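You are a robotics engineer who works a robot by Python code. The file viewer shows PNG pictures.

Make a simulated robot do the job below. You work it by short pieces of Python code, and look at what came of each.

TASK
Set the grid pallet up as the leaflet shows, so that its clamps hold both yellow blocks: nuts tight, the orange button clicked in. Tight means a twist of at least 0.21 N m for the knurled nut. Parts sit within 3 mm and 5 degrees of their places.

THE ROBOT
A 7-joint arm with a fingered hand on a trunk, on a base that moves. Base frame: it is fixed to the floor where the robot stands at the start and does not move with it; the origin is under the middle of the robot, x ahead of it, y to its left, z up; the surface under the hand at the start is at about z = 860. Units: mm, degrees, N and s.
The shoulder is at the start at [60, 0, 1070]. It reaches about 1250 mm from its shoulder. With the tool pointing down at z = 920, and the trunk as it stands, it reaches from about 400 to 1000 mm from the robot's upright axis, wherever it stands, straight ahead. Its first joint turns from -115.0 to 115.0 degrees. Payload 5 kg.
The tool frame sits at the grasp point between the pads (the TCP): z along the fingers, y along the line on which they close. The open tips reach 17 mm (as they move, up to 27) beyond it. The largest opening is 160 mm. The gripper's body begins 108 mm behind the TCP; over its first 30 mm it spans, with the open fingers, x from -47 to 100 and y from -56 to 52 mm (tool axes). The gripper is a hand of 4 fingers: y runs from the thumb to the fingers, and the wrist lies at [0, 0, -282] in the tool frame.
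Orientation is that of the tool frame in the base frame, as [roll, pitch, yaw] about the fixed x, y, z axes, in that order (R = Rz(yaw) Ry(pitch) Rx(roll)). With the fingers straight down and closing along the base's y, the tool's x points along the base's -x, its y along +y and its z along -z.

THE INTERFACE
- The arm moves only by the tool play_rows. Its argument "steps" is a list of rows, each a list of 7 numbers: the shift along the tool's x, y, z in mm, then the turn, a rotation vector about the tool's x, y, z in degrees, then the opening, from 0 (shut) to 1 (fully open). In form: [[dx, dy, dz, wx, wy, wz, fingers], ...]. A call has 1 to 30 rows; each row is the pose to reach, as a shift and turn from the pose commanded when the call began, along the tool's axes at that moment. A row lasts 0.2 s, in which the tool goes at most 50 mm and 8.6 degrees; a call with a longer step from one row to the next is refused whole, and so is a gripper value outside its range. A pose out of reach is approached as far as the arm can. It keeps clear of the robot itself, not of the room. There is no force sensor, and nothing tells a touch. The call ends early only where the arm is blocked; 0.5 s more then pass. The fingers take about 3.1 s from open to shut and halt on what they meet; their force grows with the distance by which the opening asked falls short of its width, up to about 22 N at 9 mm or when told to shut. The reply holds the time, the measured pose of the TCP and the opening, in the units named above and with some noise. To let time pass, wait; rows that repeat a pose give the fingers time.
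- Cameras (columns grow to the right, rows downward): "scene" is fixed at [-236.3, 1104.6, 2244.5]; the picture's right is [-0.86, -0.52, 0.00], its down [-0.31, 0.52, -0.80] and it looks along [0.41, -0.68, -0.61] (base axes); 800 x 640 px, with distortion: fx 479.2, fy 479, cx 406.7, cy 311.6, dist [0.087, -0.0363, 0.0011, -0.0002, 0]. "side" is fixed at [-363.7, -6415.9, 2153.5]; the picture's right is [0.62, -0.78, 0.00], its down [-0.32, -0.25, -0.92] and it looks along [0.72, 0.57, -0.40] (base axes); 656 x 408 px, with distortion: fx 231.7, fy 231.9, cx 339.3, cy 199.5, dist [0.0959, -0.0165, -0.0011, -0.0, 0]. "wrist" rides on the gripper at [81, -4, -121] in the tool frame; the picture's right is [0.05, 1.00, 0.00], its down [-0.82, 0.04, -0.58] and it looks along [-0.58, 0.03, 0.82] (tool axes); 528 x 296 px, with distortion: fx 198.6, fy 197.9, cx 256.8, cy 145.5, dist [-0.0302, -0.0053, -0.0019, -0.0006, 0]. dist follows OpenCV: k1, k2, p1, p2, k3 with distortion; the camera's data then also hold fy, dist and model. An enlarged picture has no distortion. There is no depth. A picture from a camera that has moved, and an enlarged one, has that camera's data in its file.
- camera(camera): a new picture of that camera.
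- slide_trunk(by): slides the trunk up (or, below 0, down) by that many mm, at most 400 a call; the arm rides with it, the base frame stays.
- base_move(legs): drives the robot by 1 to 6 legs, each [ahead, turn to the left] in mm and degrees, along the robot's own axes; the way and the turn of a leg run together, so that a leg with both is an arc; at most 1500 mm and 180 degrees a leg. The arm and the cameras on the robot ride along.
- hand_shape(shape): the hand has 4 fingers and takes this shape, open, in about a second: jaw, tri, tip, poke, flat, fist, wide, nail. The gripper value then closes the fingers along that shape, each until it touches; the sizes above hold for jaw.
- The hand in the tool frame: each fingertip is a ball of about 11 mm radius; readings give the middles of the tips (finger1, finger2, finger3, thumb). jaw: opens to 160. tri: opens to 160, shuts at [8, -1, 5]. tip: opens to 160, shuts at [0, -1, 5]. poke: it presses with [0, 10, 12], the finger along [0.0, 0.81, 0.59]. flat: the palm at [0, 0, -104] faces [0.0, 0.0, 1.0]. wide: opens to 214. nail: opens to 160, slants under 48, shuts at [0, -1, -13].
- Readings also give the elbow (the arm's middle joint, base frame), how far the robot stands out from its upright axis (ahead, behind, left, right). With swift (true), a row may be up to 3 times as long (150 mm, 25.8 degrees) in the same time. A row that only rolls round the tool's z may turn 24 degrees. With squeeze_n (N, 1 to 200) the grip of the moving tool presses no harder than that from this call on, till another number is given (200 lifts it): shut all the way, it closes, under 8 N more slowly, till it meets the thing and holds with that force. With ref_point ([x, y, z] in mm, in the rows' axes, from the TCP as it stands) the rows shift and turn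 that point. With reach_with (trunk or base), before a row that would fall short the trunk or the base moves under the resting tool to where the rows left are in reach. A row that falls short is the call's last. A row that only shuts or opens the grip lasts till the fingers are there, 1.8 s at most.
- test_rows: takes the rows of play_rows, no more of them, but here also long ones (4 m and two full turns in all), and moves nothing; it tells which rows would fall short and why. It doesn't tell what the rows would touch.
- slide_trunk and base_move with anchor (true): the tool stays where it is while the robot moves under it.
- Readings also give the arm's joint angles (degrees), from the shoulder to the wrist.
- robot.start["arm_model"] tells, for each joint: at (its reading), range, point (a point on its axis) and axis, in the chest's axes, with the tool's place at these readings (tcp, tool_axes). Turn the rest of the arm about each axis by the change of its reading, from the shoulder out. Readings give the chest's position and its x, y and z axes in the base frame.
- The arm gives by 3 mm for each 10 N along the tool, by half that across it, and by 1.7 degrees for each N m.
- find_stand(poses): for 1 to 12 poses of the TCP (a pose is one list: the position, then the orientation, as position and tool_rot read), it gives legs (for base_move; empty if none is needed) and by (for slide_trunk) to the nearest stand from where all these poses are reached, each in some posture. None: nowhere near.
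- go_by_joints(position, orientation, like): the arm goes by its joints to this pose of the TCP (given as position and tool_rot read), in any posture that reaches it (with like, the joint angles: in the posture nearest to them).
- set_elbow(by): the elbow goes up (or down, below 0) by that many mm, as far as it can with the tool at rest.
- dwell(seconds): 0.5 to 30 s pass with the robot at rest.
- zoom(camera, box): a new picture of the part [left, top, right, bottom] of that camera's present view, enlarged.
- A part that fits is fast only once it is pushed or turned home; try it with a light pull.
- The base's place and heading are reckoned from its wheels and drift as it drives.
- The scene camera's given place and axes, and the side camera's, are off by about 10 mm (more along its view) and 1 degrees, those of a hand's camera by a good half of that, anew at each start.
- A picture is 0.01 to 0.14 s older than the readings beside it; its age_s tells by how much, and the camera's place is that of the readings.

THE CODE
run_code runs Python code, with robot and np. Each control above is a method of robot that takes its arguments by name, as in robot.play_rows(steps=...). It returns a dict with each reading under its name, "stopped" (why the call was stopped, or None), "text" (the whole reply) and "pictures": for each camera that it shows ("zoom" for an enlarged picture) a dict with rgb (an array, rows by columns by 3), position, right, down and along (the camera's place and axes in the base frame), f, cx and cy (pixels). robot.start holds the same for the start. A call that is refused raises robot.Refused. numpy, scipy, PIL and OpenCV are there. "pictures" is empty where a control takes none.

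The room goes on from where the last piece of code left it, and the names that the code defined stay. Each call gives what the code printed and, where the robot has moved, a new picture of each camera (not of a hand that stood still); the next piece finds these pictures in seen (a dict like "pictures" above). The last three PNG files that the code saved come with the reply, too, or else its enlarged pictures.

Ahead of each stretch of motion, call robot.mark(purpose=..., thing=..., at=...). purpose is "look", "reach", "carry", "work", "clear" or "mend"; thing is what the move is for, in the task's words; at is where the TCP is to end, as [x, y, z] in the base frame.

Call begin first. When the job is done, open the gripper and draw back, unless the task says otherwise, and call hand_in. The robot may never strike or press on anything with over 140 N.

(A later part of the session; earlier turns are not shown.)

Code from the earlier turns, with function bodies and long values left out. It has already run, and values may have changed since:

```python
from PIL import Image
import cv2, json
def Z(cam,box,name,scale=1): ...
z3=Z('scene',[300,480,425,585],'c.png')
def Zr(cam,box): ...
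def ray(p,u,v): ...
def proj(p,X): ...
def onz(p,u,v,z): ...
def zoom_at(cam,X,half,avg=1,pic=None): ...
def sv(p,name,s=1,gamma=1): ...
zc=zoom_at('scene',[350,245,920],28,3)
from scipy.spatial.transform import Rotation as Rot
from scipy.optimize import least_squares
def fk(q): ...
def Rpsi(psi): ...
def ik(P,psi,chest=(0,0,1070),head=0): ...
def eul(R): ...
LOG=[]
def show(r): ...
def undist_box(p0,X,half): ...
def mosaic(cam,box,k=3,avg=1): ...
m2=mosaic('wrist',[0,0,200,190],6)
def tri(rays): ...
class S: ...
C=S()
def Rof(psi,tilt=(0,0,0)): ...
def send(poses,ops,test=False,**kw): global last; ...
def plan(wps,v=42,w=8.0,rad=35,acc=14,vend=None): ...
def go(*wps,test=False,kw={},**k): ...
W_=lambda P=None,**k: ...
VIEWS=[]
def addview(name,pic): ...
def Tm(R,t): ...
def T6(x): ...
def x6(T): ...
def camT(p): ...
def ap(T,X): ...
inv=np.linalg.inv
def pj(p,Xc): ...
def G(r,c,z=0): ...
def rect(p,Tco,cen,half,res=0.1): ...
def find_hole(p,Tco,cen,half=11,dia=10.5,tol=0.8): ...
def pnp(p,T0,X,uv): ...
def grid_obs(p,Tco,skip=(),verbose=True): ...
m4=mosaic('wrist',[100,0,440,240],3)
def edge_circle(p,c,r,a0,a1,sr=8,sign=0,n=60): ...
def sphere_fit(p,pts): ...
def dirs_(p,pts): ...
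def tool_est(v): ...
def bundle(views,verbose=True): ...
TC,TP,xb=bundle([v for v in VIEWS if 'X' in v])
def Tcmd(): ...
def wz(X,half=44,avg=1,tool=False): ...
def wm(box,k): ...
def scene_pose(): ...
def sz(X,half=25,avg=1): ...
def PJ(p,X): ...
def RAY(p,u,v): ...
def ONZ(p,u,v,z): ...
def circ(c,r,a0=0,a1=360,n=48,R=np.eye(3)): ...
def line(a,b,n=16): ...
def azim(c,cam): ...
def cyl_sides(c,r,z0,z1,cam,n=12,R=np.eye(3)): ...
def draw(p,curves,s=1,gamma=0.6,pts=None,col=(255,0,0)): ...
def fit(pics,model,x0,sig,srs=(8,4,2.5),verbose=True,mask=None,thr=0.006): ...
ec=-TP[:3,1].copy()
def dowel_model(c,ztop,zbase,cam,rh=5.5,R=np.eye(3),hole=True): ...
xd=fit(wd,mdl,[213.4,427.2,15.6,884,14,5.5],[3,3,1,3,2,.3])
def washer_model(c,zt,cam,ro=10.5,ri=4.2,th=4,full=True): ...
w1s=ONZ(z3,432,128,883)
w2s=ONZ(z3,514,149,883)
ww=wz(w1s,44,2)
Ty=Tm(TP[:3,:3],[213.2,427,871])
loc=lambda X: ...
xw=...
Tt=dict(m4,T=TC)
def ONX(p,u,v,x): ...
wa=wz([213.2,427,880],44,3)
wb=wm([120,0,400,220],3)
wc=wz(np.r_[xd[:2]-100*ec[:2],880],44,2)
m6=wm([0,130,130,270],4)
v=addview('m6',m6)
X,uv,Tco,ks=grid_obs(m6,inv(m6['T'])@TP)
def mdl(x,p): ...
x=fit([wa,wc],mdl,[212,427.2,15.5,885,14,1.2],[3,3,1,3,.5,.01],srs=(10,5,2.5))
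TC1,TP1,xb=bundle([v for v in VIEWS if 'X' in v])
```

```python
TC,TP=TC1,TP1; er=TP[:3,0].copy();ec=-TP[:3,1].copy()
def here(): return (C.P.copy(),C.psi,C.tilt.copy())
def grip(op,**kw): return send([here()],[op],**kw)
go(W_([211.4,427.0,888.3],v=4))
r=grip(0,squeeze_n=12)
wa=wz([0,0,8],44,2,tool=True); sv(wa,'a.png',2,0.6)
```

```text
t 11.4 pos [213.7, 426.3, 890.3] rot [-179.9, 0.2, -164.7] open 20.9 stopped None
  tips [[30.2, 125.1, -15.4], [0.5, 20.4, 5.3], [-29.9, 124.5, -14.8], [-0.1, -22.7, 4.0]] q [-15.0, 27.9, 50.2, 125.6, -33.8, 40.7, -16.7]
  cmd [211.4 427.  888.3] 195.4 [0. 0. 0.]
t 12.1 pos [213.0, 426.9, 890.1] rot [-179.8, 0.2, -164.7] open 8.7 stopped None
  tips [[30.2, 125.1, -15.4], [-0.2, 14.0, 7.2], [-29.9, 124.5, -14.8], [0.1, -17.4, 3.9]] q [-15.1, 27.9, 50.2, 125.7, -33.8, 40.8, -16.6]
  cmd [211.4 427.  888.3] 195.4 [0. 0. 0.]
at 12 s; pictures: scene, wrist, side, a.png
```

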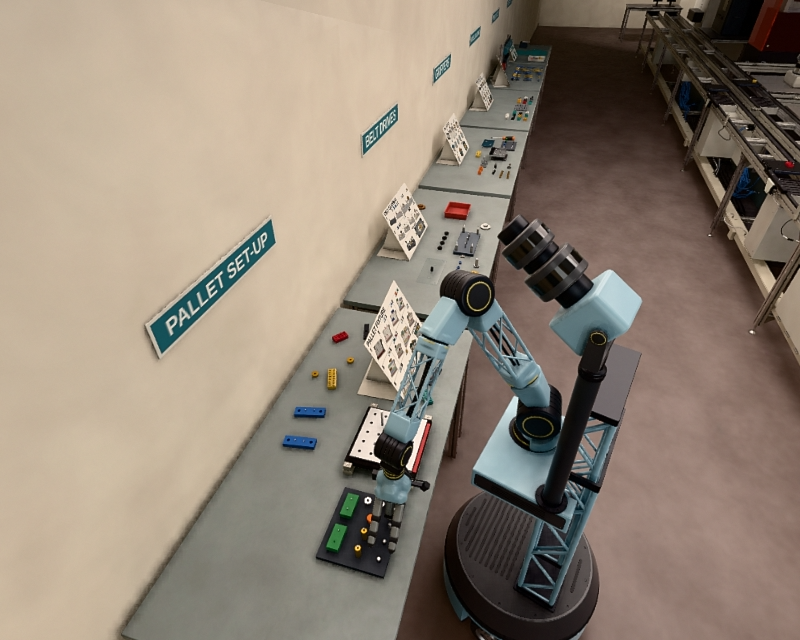

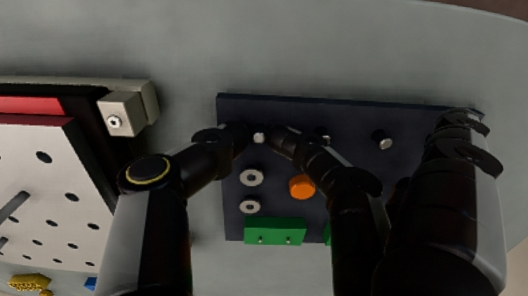

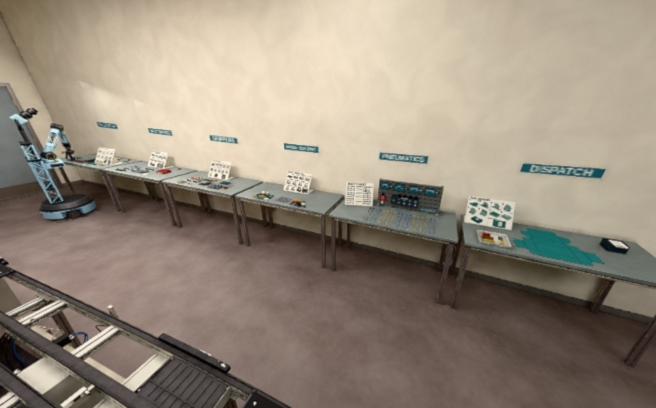

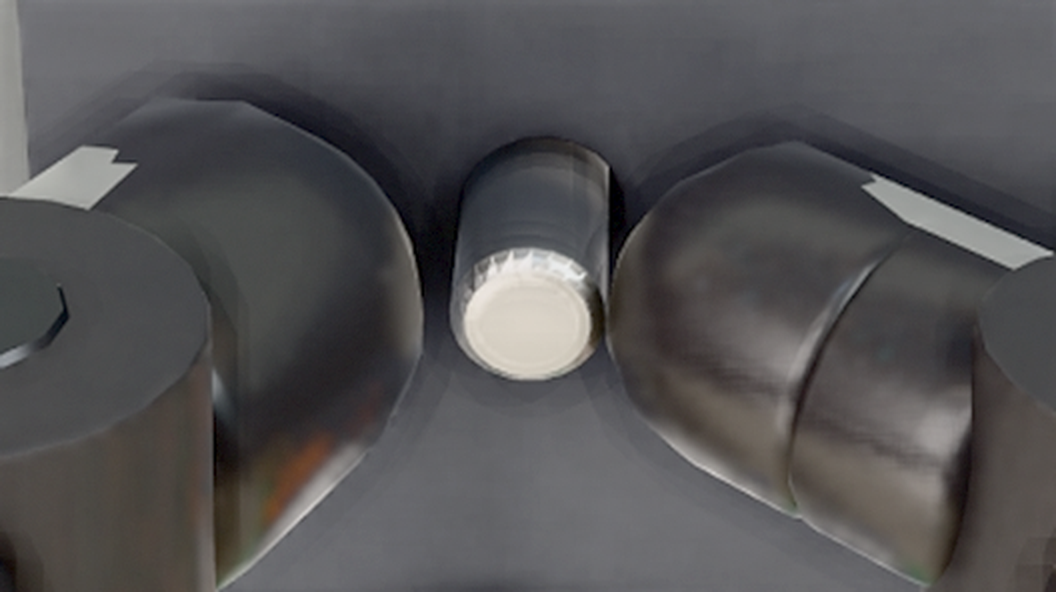

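```python
def fkP(r): 
    T,_=fk(r['joint angles']); return T[:3,3]
for l in LOG[-3:]: print(l[0],fkP(l[3]),l[3]['chest position'])
r=send([(np.array([211.4,427,890.2]),195.4,np.zeros(3))]*2,[0,0],squeeze_n=12); print(fkP(r))
wa=wz([0,0,8],44,2,tool=True); sv(wa,'a.png',2,0.6)
```

```text
[213.2 427.  892. ] [ 336.21  425.83 -178.05] [-120.4, 0.7, 1069.6]
[211.4 427.  888.3] [ 335.34  425.76 -179.1 ] [-120.3, 0.6, 1069.7]
[211.4 427.  888.3] [ 333.92  424.9  -179.59] [-120.4, 0.5, 1069.6]
t 13.0 pos [213.6, 427.4, 891.2] rot [-179.9, 0.0, -164.7] open 6.2 stopped None
  tips [[29.4, 105.8, 0.0], [-0.8, 12.0, 5.5], [-29.7, 106.0, 0.2], [-0.9, -15.9, 4.4]] q [-14.9, 27.9, 50.3, 125.7, -33.7, 40.6, -16.8]
  cmd [211.4 427.  890.2] 195.4 [0. 0. 0.]
[ 334.41  425.5  -179.32]
at 13 s; pictures: scene, wrist, side, a.png
```

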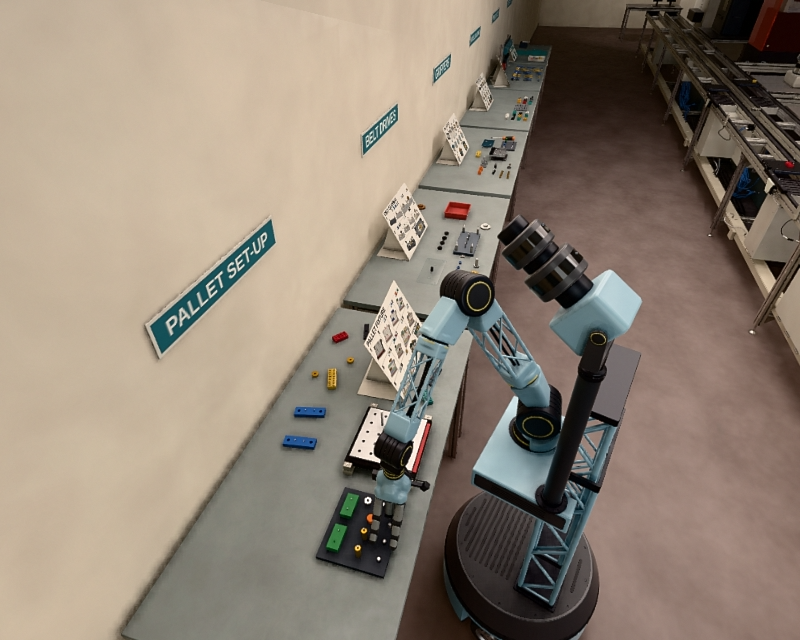

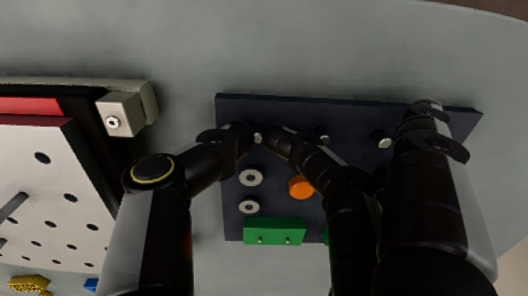

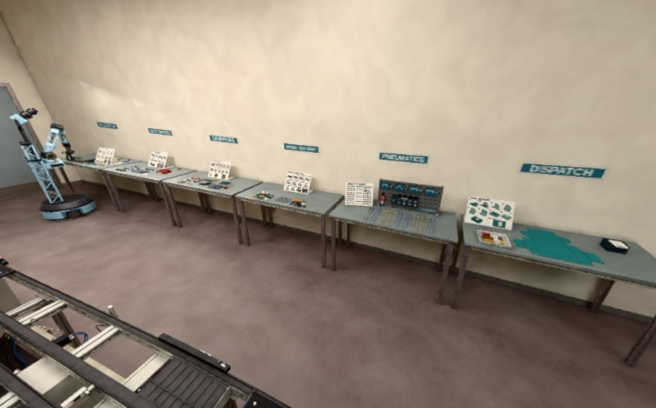

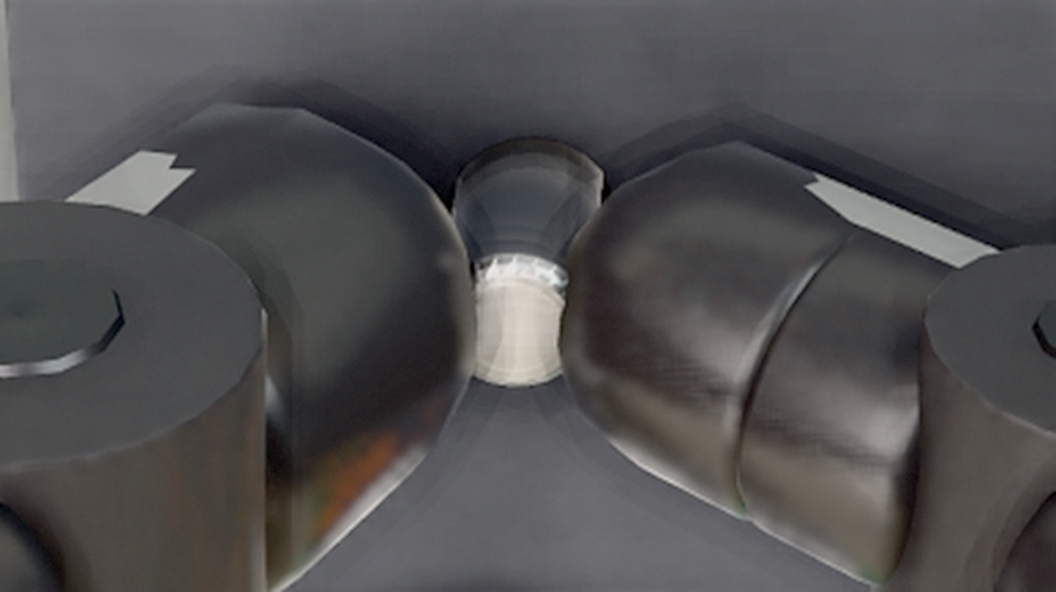

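```python
robot.mark(purpose='carry',thing='first dowel',at=[267,292,932])
r=go(W_([211.4,427.0,925],v=9))
wa=wz([0,0,14],44,2,tool=True); sv(wa,'a.png',2,0.6)
sa=sz(C.P+[0,0,-10],25,2); sv(sa,'b.png',1,0.6)
```

```text
t 14.4 pos [211.8, 426.8, 924.1] rot [180.0, 0.1, -164.6] open 5.9 stopped None
  tips [[29.9, 107.5, -2.0], [-0.8, 12.0, 5.5], [-30.4, 107.5, -2.1], [-0.9, -15.9, 4.4]] q [-11.8, 24.8, 53.8, 124.7, -29.5, 43.7, -20.2]
  cmd [211.4 427.  925. ] 195.4 [0. 0. 0.]
at 14 s; pictures: scene, wrist, side, a.png, b.png
```

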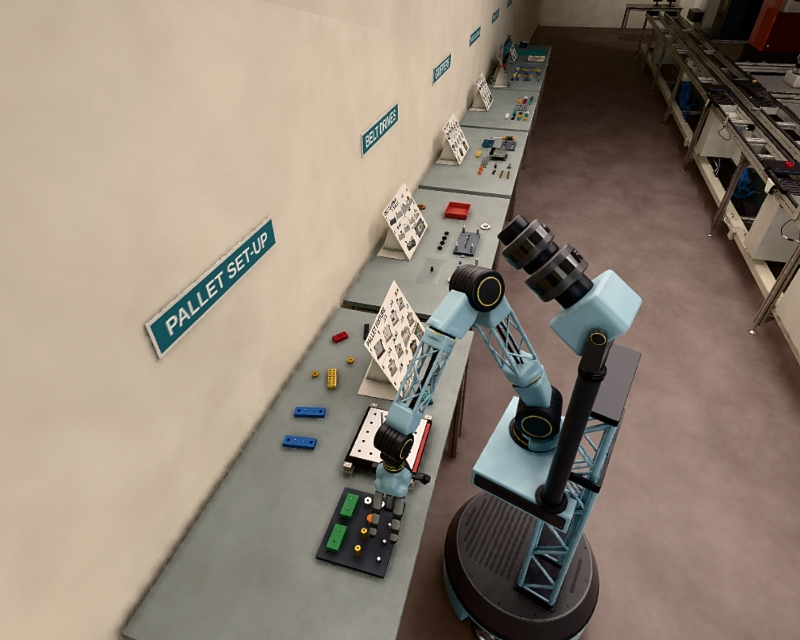

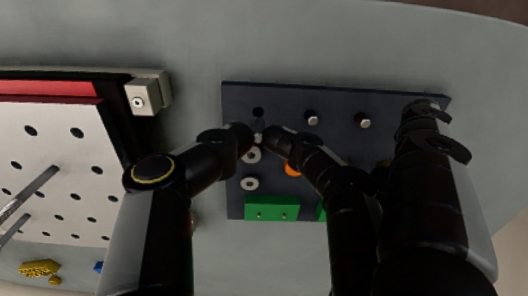

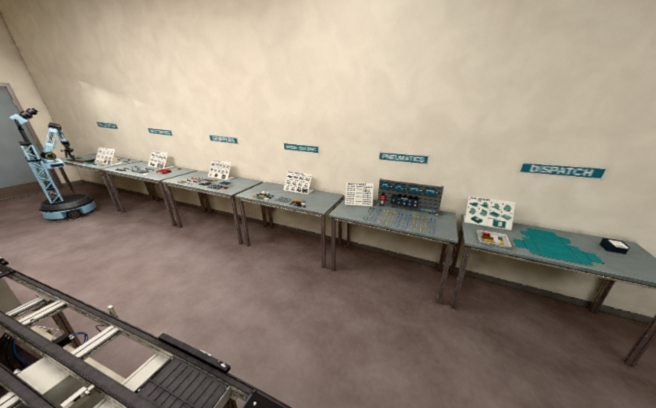

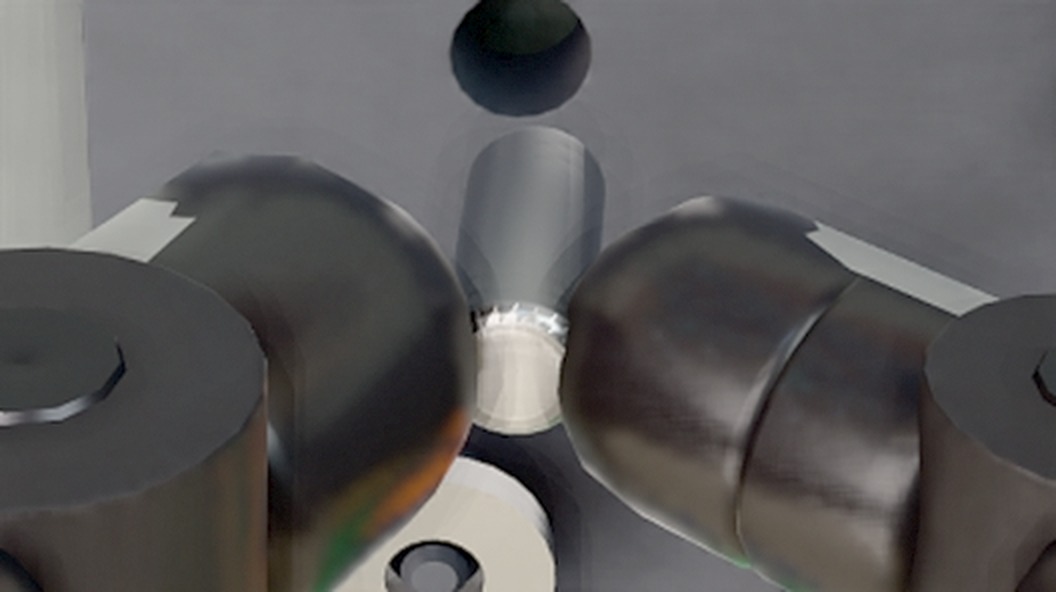

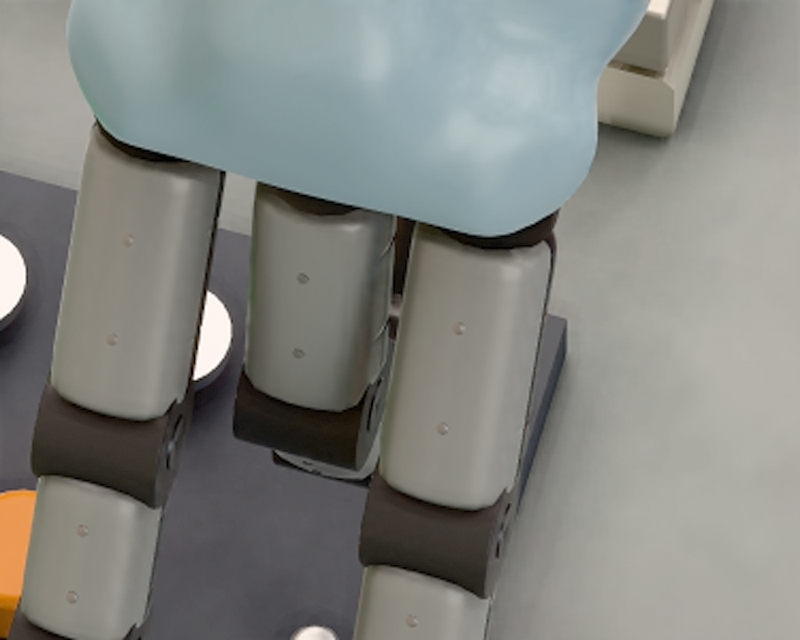

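```python
def Rt(a,b): return Rot.from_rotvec(np.radians([a,b,0])).as_matrix()
FL=np.diag([1.,-1,-1])   # object z (up) in tool axes
def held_dowel(x,p,L=None):
    top=x[:3];R=Rt(x[3],x[4])@FL;cam=p['T'][:3,3];d=R.T@(cam-top);a=np.degrees(np.arctan2(d[1],d[0]));L=x[5];ch=x[6]
    return [circ(top-R[:,2]*ch,5,a-35,a+35,14,R),circ(top-R[:,2]*ch,5,a+150,a+210,14,R),circ(top-R[:,2]*(L-ch),5,a-80,a+80,30,R)]+cyl_sides(top,5,-13,-(L-2),cam,12,R)
wt=dict(wa,T=TC)
xh=fit([wt],held_dowel,[0,-0.6,4.9,-3,0,24.5,1.3],[2,2,.3,5,.01,2,.01],srs=(8,4,2))
sv(draw(wt,held_dowel(xh,wt),3,pts=fit.obs[0])[100:750,500:1100],'a.png')
wh=wz([211.4,427,868],44,3)
hm=lambda x,p:[circ(x[:3],x[3],0,360,40),circ(x[:3]-[0,0,x[4]],x[3],-40,70,20)]
x=fit([wh],hm,[211.4,427,870.9,5.5,10],[2,2,.01,.5,2])
sv(draw(wh,hm(x,wh),3,pts=fit.obs[0])[100:750,500:1100],'b.png')
```

```text
fit [-0.71 -0.74  4.92 -3.97 -0.   26.57  1.3 ] sd [0.18 0.1  0.27 0.28 0.01 0.17 0.01] n 82 / 82 med px 0.3
fit [212.9  427.49 870.9    5.65  11.81] sd [0.04 0.04 0.01 0.03 0.19] n 60 / 60 med px 0.21
at 14 s; pictures: a.png, b.png
```

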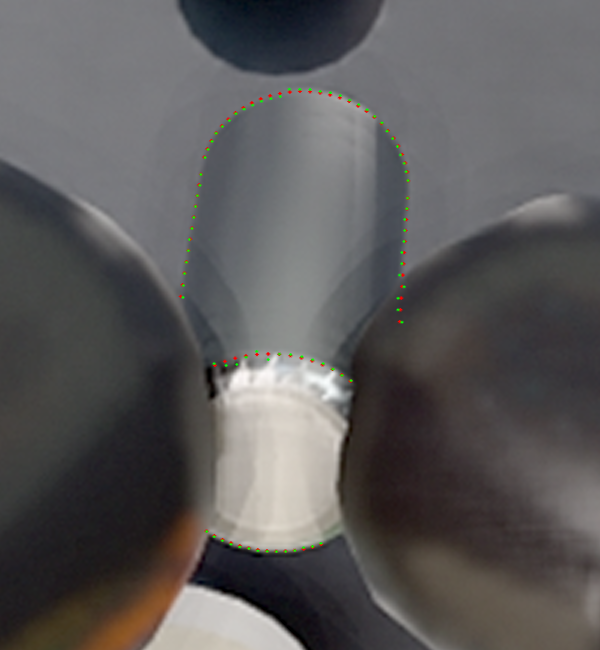

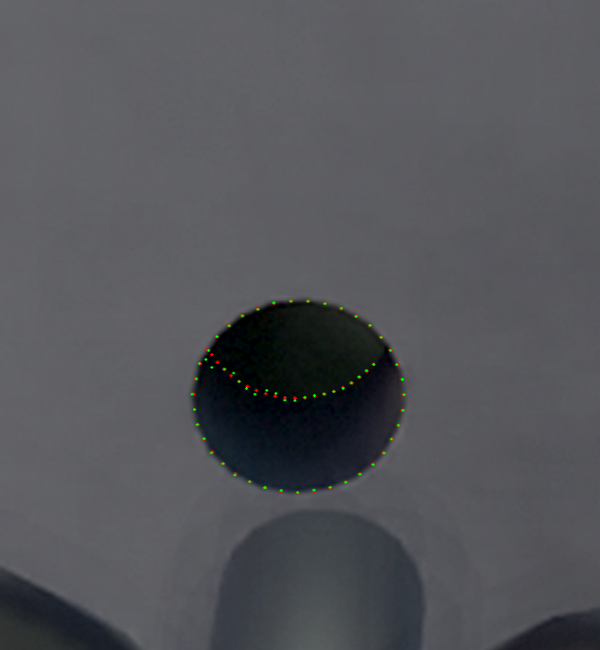

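```python
def held_dowel(x,p):
    top=x[:3];R=Rt(x[3],x[4])@FL;cam=p['T'][:3,3];d=R.T@(cam-top);a=np.degrees(np.arctan2(d[1],d[0]));L=26;ch=1.0
    return [circ(top-R[:,2]*ch,5,a-35,a+35,14,R),circ(top-R[:,2]*ch,5,a+150,a+210,14,R),circ(top-R[:,2]*(L-ch),5,a-80,a+80,30,R)]+cyl_sides(top,5,-13,-(L-2),cam,12,R)
xh=fit([wt],held_dowel,[-0.6,-0.7,5.2,-4,0],[2,2,.3,5,3],srs=(5,3,2))
def obj_T(x): return Tm(Rt(x[3],x[4])@FL,x[:3])
def pose_for(To,pt,X,psi):
    """tool pose that stands the held thing (To, in tool) upright with its point pt at X"""
    z=-To[:3,2]; ax=np.cross(z,[0,0,1.]); s=np.linalg.norm(ax)
    tilt=np.degrees(ax/max(s,1e-9)*np.arcsin(s))
    return dict(P=np.array(X)-Rof(psi,tilt)@ap(To,pt),psi=psi,tilt=tilt)
def meas_pallet(box=(110,30,400,230),k=3,skip=(),name=None,guess=None,save='c.png'):
    m=wm(list(box),k);g=TP if guess is None else guess
    X,uv,Tco,ks=grid_obs(m,inv(m['T'])@g,skip=skip,verbose=False)
    def f(x): return np.r_[(pj(m,ap(inv(m['T'])@g@T6(x),X))-uv).ravel()/0.08,x[3:5]/0.3,x[5]/0.5,x[:3]/3]
    s=least_squares(f,np.zeros(6),loss='soft_l1');Tc=g@T6(s.x)
    print('pallet:',ks,'delta',s.x,'rms',np.round(np.sqrt(np.mean(s.fun[:-6]**2))*0.08,2),'sd',np.sqrt(np.diag(inv(s.jac.T@s.jac)))[:3])
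    if len(X)>=5: v=addview(name or 'v%d'%len(VIEWS),m);v['X']=X;v['uv']=uv
    if save: sv(draw(m,[circ(ap(Tc,G(*k_)),5.15,n=16) for k_ in ks],1,0.8),save)
    return Tc
To=obj_T(xh);print(ap(To,[0,0,-26]))
tg=pose_for(To,[0,0,-26],ap(TP,G(0,0,4)),195.5);print(tg)
r=go(W_([213,420,962],tilt=tg['tilt']*0.3),W_(tg['P']+[0,0,14],psi=195.5,tilt=tg['tilt'],rad=12),dict(tg,v=10))
TPc=meas_pallet()
wa=wz([0,0,18],44,2,tool=True);wt=dict(wa,T=TC)
xh=fit([wt],held_dowel,xh,[2,2,.2,5,3],srs=(5,3,2))
sv(draw(wa,[circ(ap(TPc,G(0,0)),5.15)]+[ap(Tcmd(),c) for c in held_dowel(xh,wt)],2),'a.png')
print('end in pallet frame',ap(inv(TPc)@Tcmd()@obj_T(xh),[0,0,-26])-G(0,0))
```

```text
fit [-0.69 -0.72  5.21 -3.97 -0.18] sd [0.18 0.1  0.26 0.26 0.21] n 82 / 82 med px 0.26
[-0.77  1.08 31.14]
{'P': array([255.66, 290.  , 948.43]), 'psi': 195.5, 'tilt': array([ 3.97,  0.18, -0.  ])}
t 16.5 pos [257.4, 290.1, 949.8] rot [-175.9, -0.1, -164.6] open 5.9 stopped None
  tips [[29.9, 107.5, -2.0], [-0.8, 12.0, 5.5], [-30.4, 107.5, -2.1], [-0.9, -15.9, 4.4]] q [9.4, 14.6, 59.3, 132.4, -22.8, 44.8, -39.1]
  cmd [255.66 290.   948.43] 195.5 [3.97 0.18 0.  ]
pallet: [(0, 1), (0, 2), (0, 3), (1, 0), (1, 3), (2, 0), (3, 0), (3, 1), (4, 0), (4, 1)] delta [-1.85 -0.11 -0.79  0.02  0.04 -0.01] rms 0.03 sd [0.02 0.01 0.03]
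fit [-0.71 -0.77  5.25 -3.91  0.16] sd [0.13 0.09 0.19 0.26 0.17] n 82 / 82 med px 0.16
end in pallet frame [1.7  0.02 4.67]
at 17 s; pictures: scene, wrist, side, c.png, a.png
```

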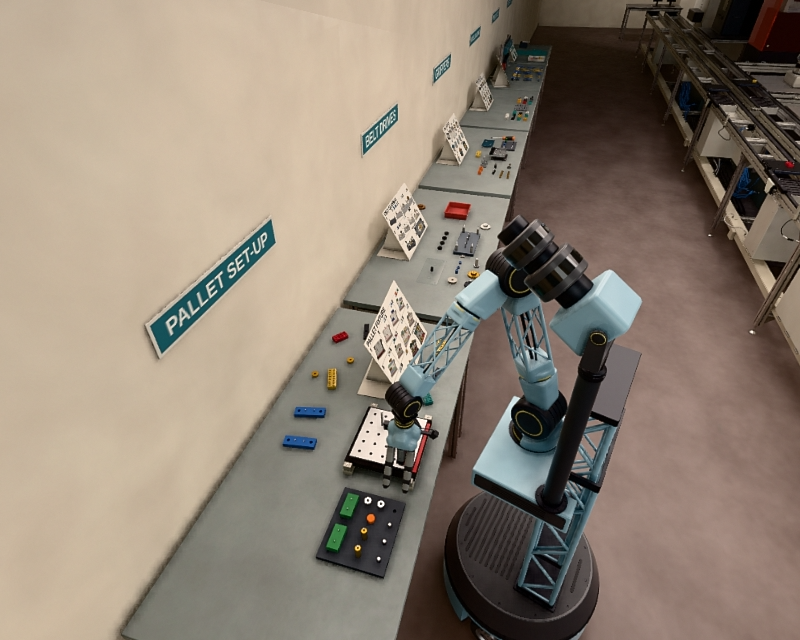

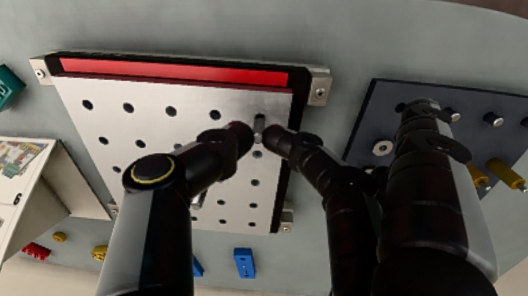

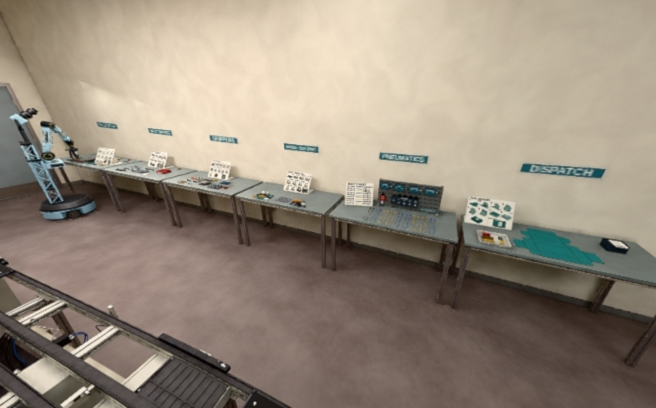

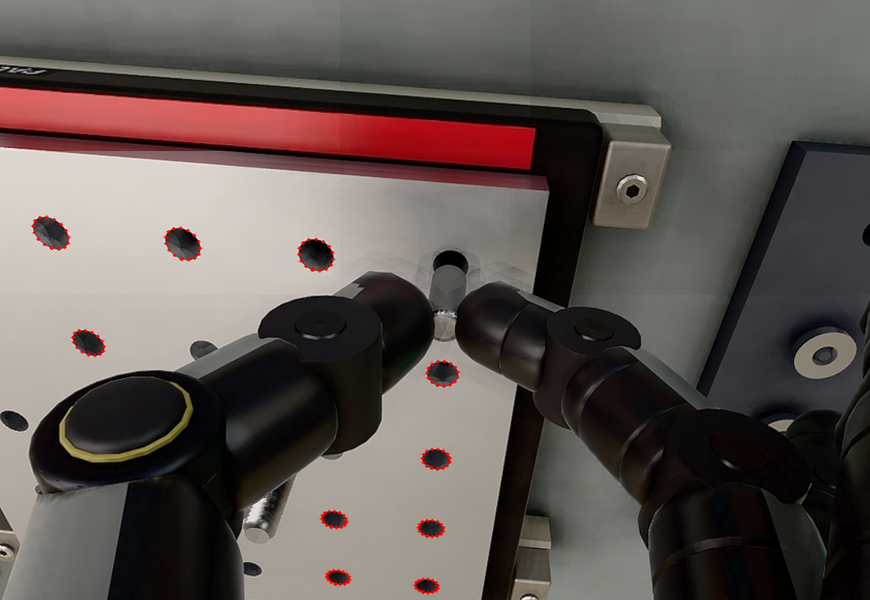

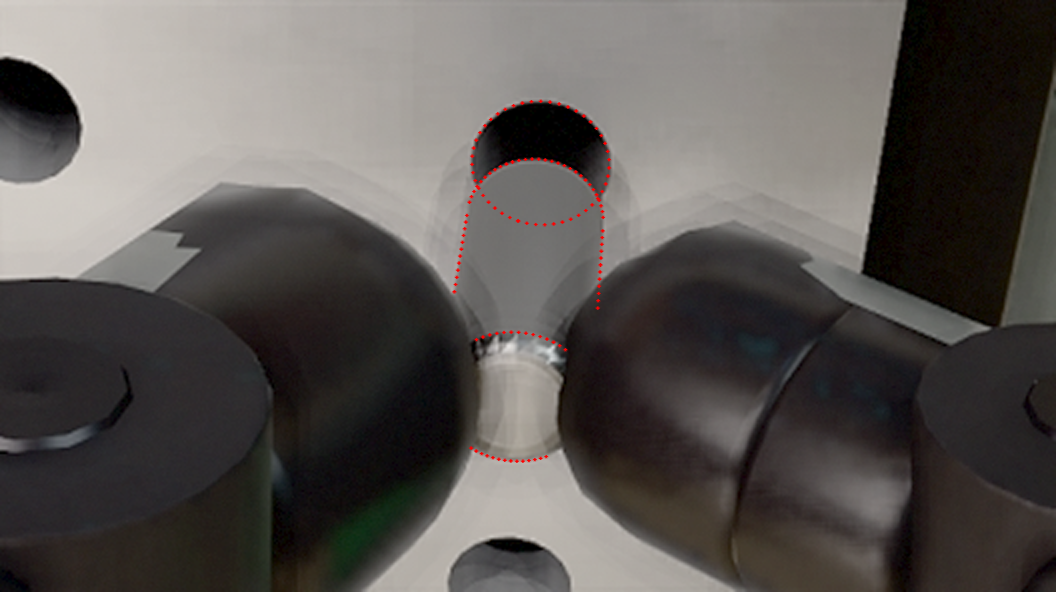

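```python
def err_to(TPc,To,pt,Xp): return ap(inv(TPc)@Tcmd()@To,pt)-Xp
def nudge(d,v=6,**k): return go(W_(C.P+TP[:3,:3]@np.array(d,float),v=v),**k)
r=nudge([-1.7,0,-3.5])
TPc=meas_pallet(box=(130,60,300,210),save=None)
wa=wz([0,0,18],44,2,tool=True);wt=dict(wa,T=TC)
xh=fit([wt],held_dowel,xh,[2,2,.2,5,3],srs=(4,2))
sv(draw(wa,[circ(ap(TPc,G(0,0)),5.15)]+[ap(Tcmd(),c) for c in held_dowel(xh,wt)],2),'a.png')
print('end',err_to(TPc,obj_T(xh),[0,0,-26],G(0,0)))
```

```text
t 17.2 pos [255.8, 289.0, 946.7] rot [-175.9, 0.0, -164.6] open 5.9 stopped None
  tips [[29.9, 107.5, -2.0], [-0.8, 12.0, 5.5], [-30.4, 107.5, -2.1], [-0.9, -15.9, 4.4]] q [9.0, 14.7, 59.1, 132.8, -23.2, 44.3, -38.6]
  cmd [254.02 289.54 944.93] 195.5 [3.97 0.18 0.  ]
pallet: [(0, 1), (0, 2), (1, 0), (1, 3), (2, 0), (3, 1)] delta [-1.75  0.32 -1.51  0.08  0.12 -0.06] rms 0.03 sd [0.03 0.02 0.04]
fit [-0.74 -0.78  5.28 -3.96  0.2 ] sd [0.13 0.09 0.19 0.27 0.17] n 82 / 82 med px 0.18
end [-0.17 -0.47  1.67]
at 17 s; pictures: scene, wrist, side, a.png
```

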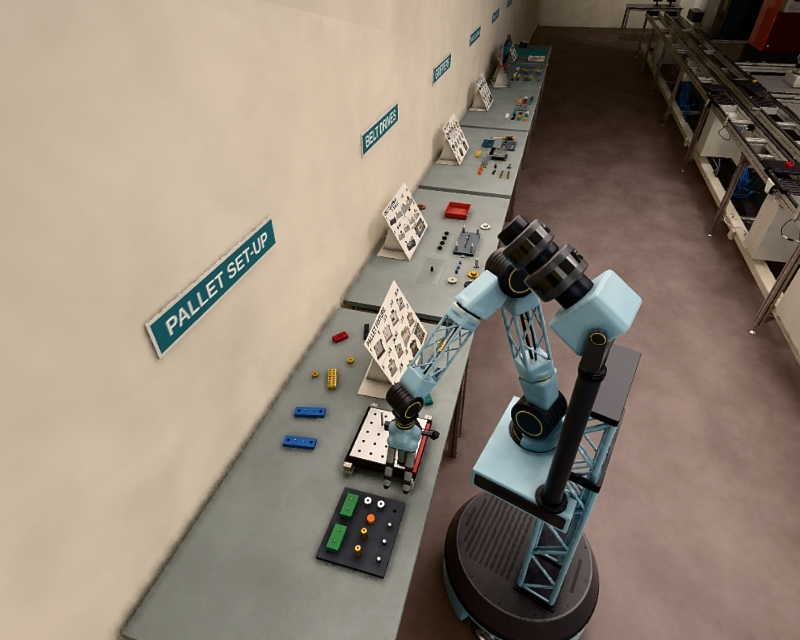

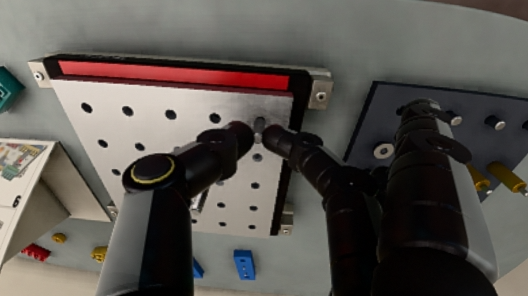

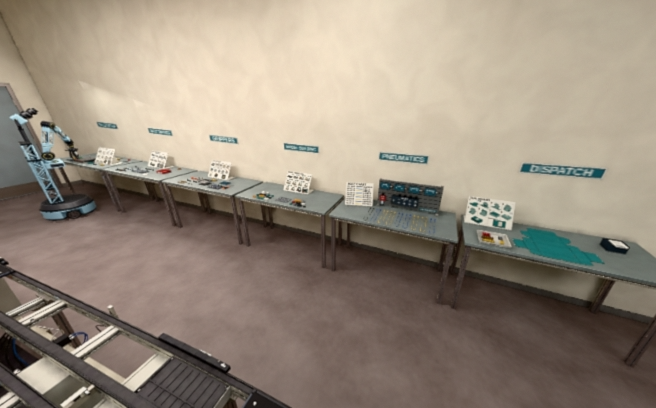

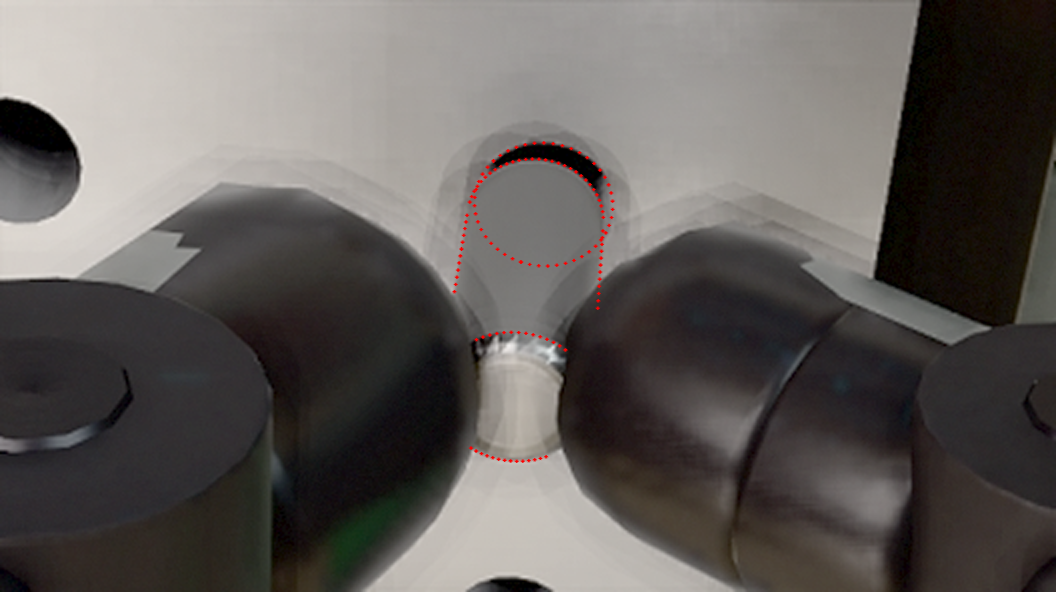

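```python
robot.mark(purpose='work',thing='first dowel',at=[254,290,933])
r=go(W_(C.P+TP[:3,:3]@[0.15,0.45,-2],v=2,rad=1),W_(C.P+TP[:3,:3]@[0.15,0.45,-12],v=3))
TPc=meas_pallet(box=(130,60,300,210),save=None)
wa=wz([0,0,18],44,2,tool=True);wt=dict(wa,T=TC)
sv(draw(wa,[circ(ap(TPc,G(0,0)),5.15)]+[ap(Tcmd(),c) for c in held_dowel(xh,wt)],2),'a.png')
print('end',err_to(TPc,obj_T(xh),[0,0,-26],G(0,0)))
```

```text
t 18.7 pos [254.7, 289.4, 932.9] rot [-175.9, 0.0, -164.6] open 5.9 stopped None
  tips [[29.9, 107.5, -2.0], [-0.8, 12.0, 5.5], [-30.4, 107.5, -2.1], [-0.9, -15.9, 4.4]] q [7.2, 16.2, 57.6, 133.4, -25.4, 43.0, -36.4]
  cmd [254.04 290.02 932.93] 195.5 [3.97 0.18 0.  ]
pallet: [(0, 2), (2, 0), (2, 1)] delta [-1.25  0.33 -0.61 -0.    0.16 -0.09] rms 0.01 sd [0.23 0.03 0.21]
end [ -0.53  -0.08 -11.18]
at 19 s; pictures: scene, wrist, side, a.png
```

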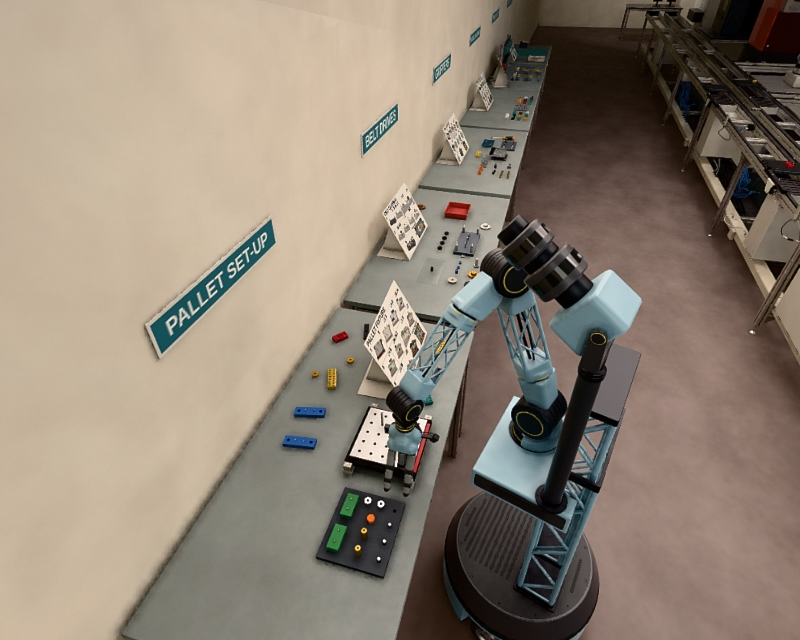

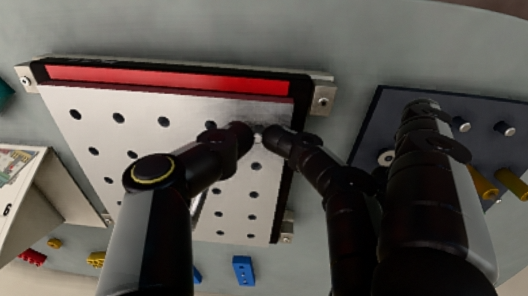

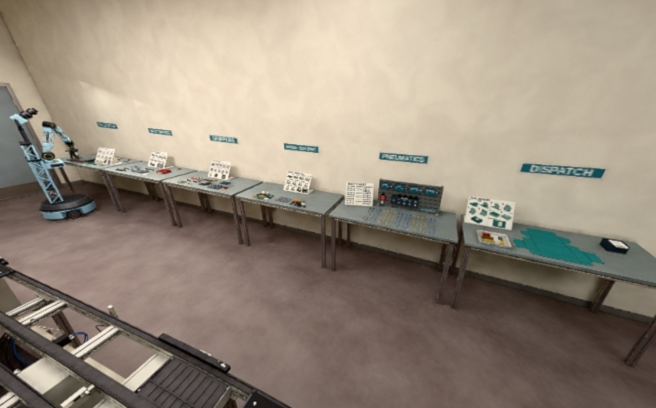

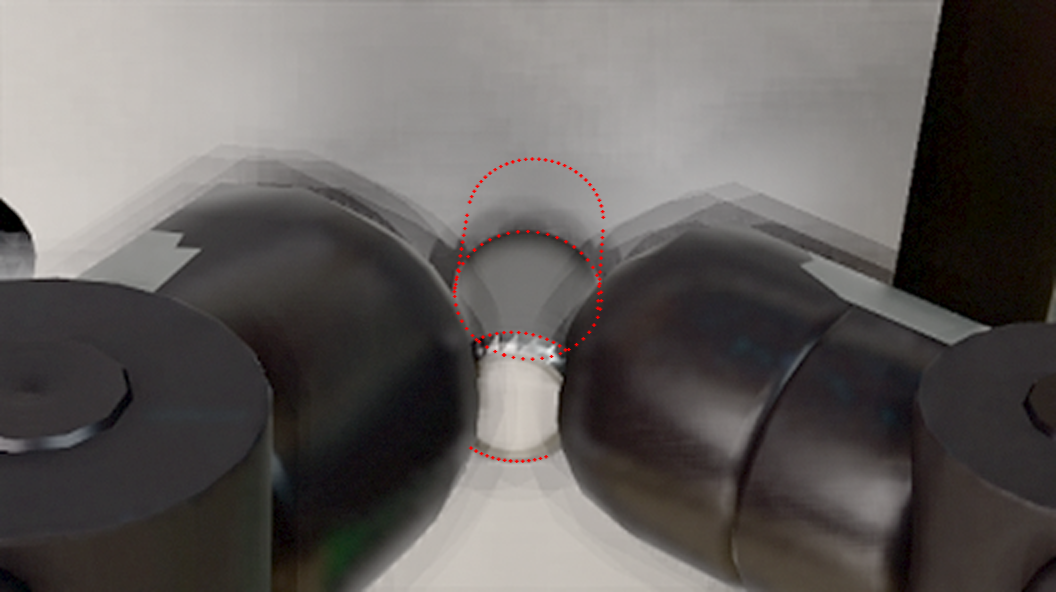

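```python
robot.mark(purpose='clear',thing='first dowel',at=[254,290,936])
r=send([here(),(C.P+[0,0,1],C.psi,C.tilt),(C.P+[0,0,3],C.psi,C.tilt)],[22/160]*3)
TPc=meas_pallet(box=(100,70,300,240),save=None)
def standing(x,p,r=5,ch=1.0):
    c3=np.array(x[:3]);cam=p['T'][:3,3];a=azim(c3,cam)
    return [circ(c3-[0,0,ch],r,a-85,a+85,30),circ(c3-[0,0,ch],r,a+120,a+240,16)]
def dowel_height(TPc,rc,h0=12,name='a.png'):
    X=ap(TPc,G(*rc,h0));wa=wz(X,44,2)
    best=[]
    x=fit([wa],standing,X,[.05,.05,3],srs=(14,6,3))
    sv(draw(wa,[circ(ap(TPc,G(*rc)),5.15)]+standing(x,wa),2),name)
    print('top in pallet frame',ap(inv(TPc),x)-G(*rc))
dowel_height(TPc,(0,0),13)
```

```text
t 20.6 pos [256.6, 290.5, 936.1] rot [-175.9, 0.0, -164.6] open 22.0 stopped None
  tips [[29.7, 125.5, -14.8], [0.1, 23.9, 8.0], [-29.4, 124.7, -15.2], [-0.4, -24.1, 3.6]] q [7.5, 16.0, 57.8, 133.2, -24.9, 43.3, -36.8]
  cmd [254.04 290.02 935.93] 195.5 [3.97 0.18 0.  ]
pallet: [(0, 2), (0, 3), (2, 0), (2, 1), (3, 0), (3, 1), (3, 2), (4, 0), (4, 1)] delta [-1.21  0.16 -0.07  0.06  0.14 -0.03] rms 0.07 sd [0.03 0.02 0.03]
fit [255.43 289.07 927.83] sd [0.05 0.04 0.11] n 46 / 46 med px 1.27
top in pallet frame [-0.    0.07 14.34]
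at 21 s; pictures: scene, wrist, side, a.png
```

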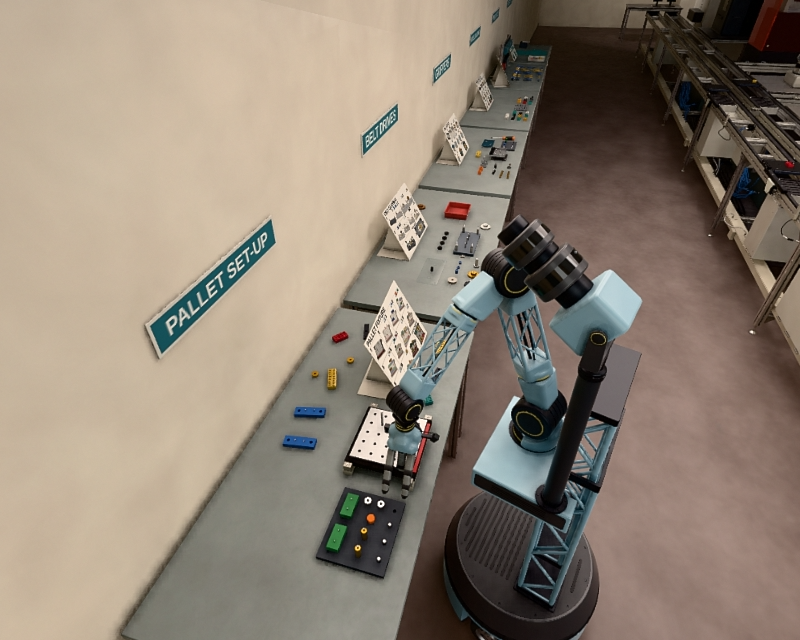

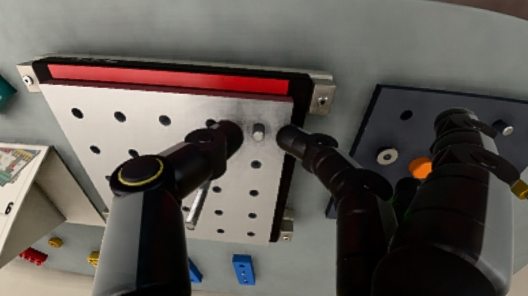

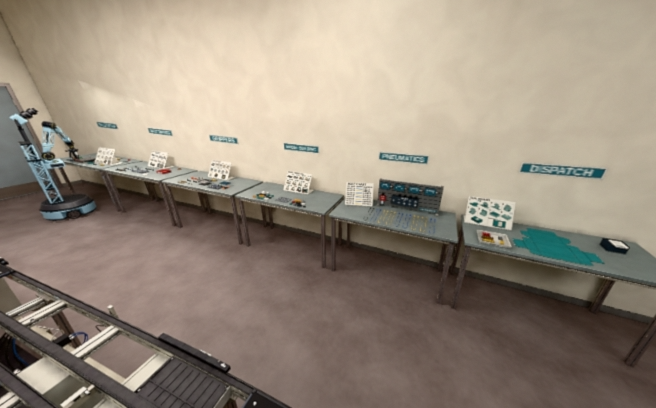

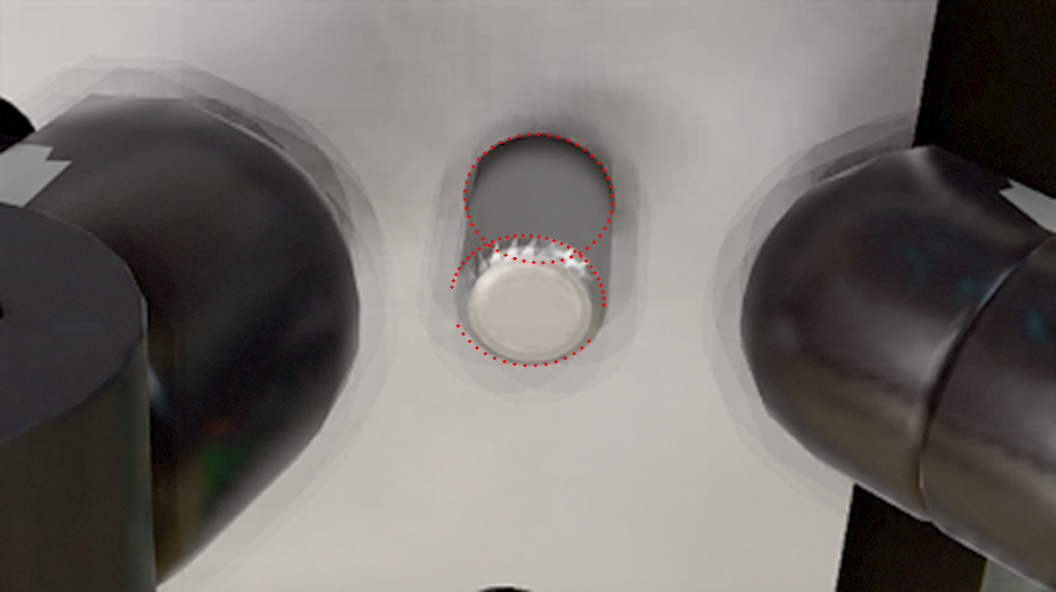

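```python
pe=wz(ap(TPc,[-100,60,-5]),44,2)
cs=[ap(TPc,line([-100,30,z],[-100,100,z],20)) for z in (0,-12,-16)]
sv(draw(pe,cs,2,0.6),'a.png')
# leaflet: rectify the wrist view by the scene-rectified one
g1=cv2.cvtColor(np.array(Image.open('leaf.png')),cv2.COLOR_RGB2GRAY); rot=m2['rgb'][::-1,::-1].copy()
src=np.float32([[136,376],[918,187],[816,486],[107,924],[388,1012],[996,652],[481,582],[754,736]]); dst=np.float32([[41,119],[804,118],[803,443],[35,774],[419,1098],[1189,772],[421,444],[802,772]])
Hh,_=cv2.findHomography(src,dst*2); print(np.abs(cv2.perspectiveTransform(src[None],Hh)[0]/2-dst).max())
LW=cv2.warpPerspective(rot,Hh,(3200,2260),flags=cv2.INTER_CUBIC)
sv(LW[330:900,1640:2360],'b.png',2.2)
# stud height
def on_axis(p,uv,X):
    o,d=RAY(p,*uv);A=np.c_[d,-np.array([0,0,1.])];t=np.linalg.lstsq(A,X-o,rcond=None)[0];return t[1]
print('stud',on_axis(zc,(677/1.3,403/1.3),ap(TP,G(1,1))),'thread from',on_axis(zc,(679/1.3,510/1.3),ap(TP,G(1,1))))
```

```text
35.3432
stud 68.84293882290932 thread from 39.163885083041485
at 21 s; pictures: a.png, b.png
```

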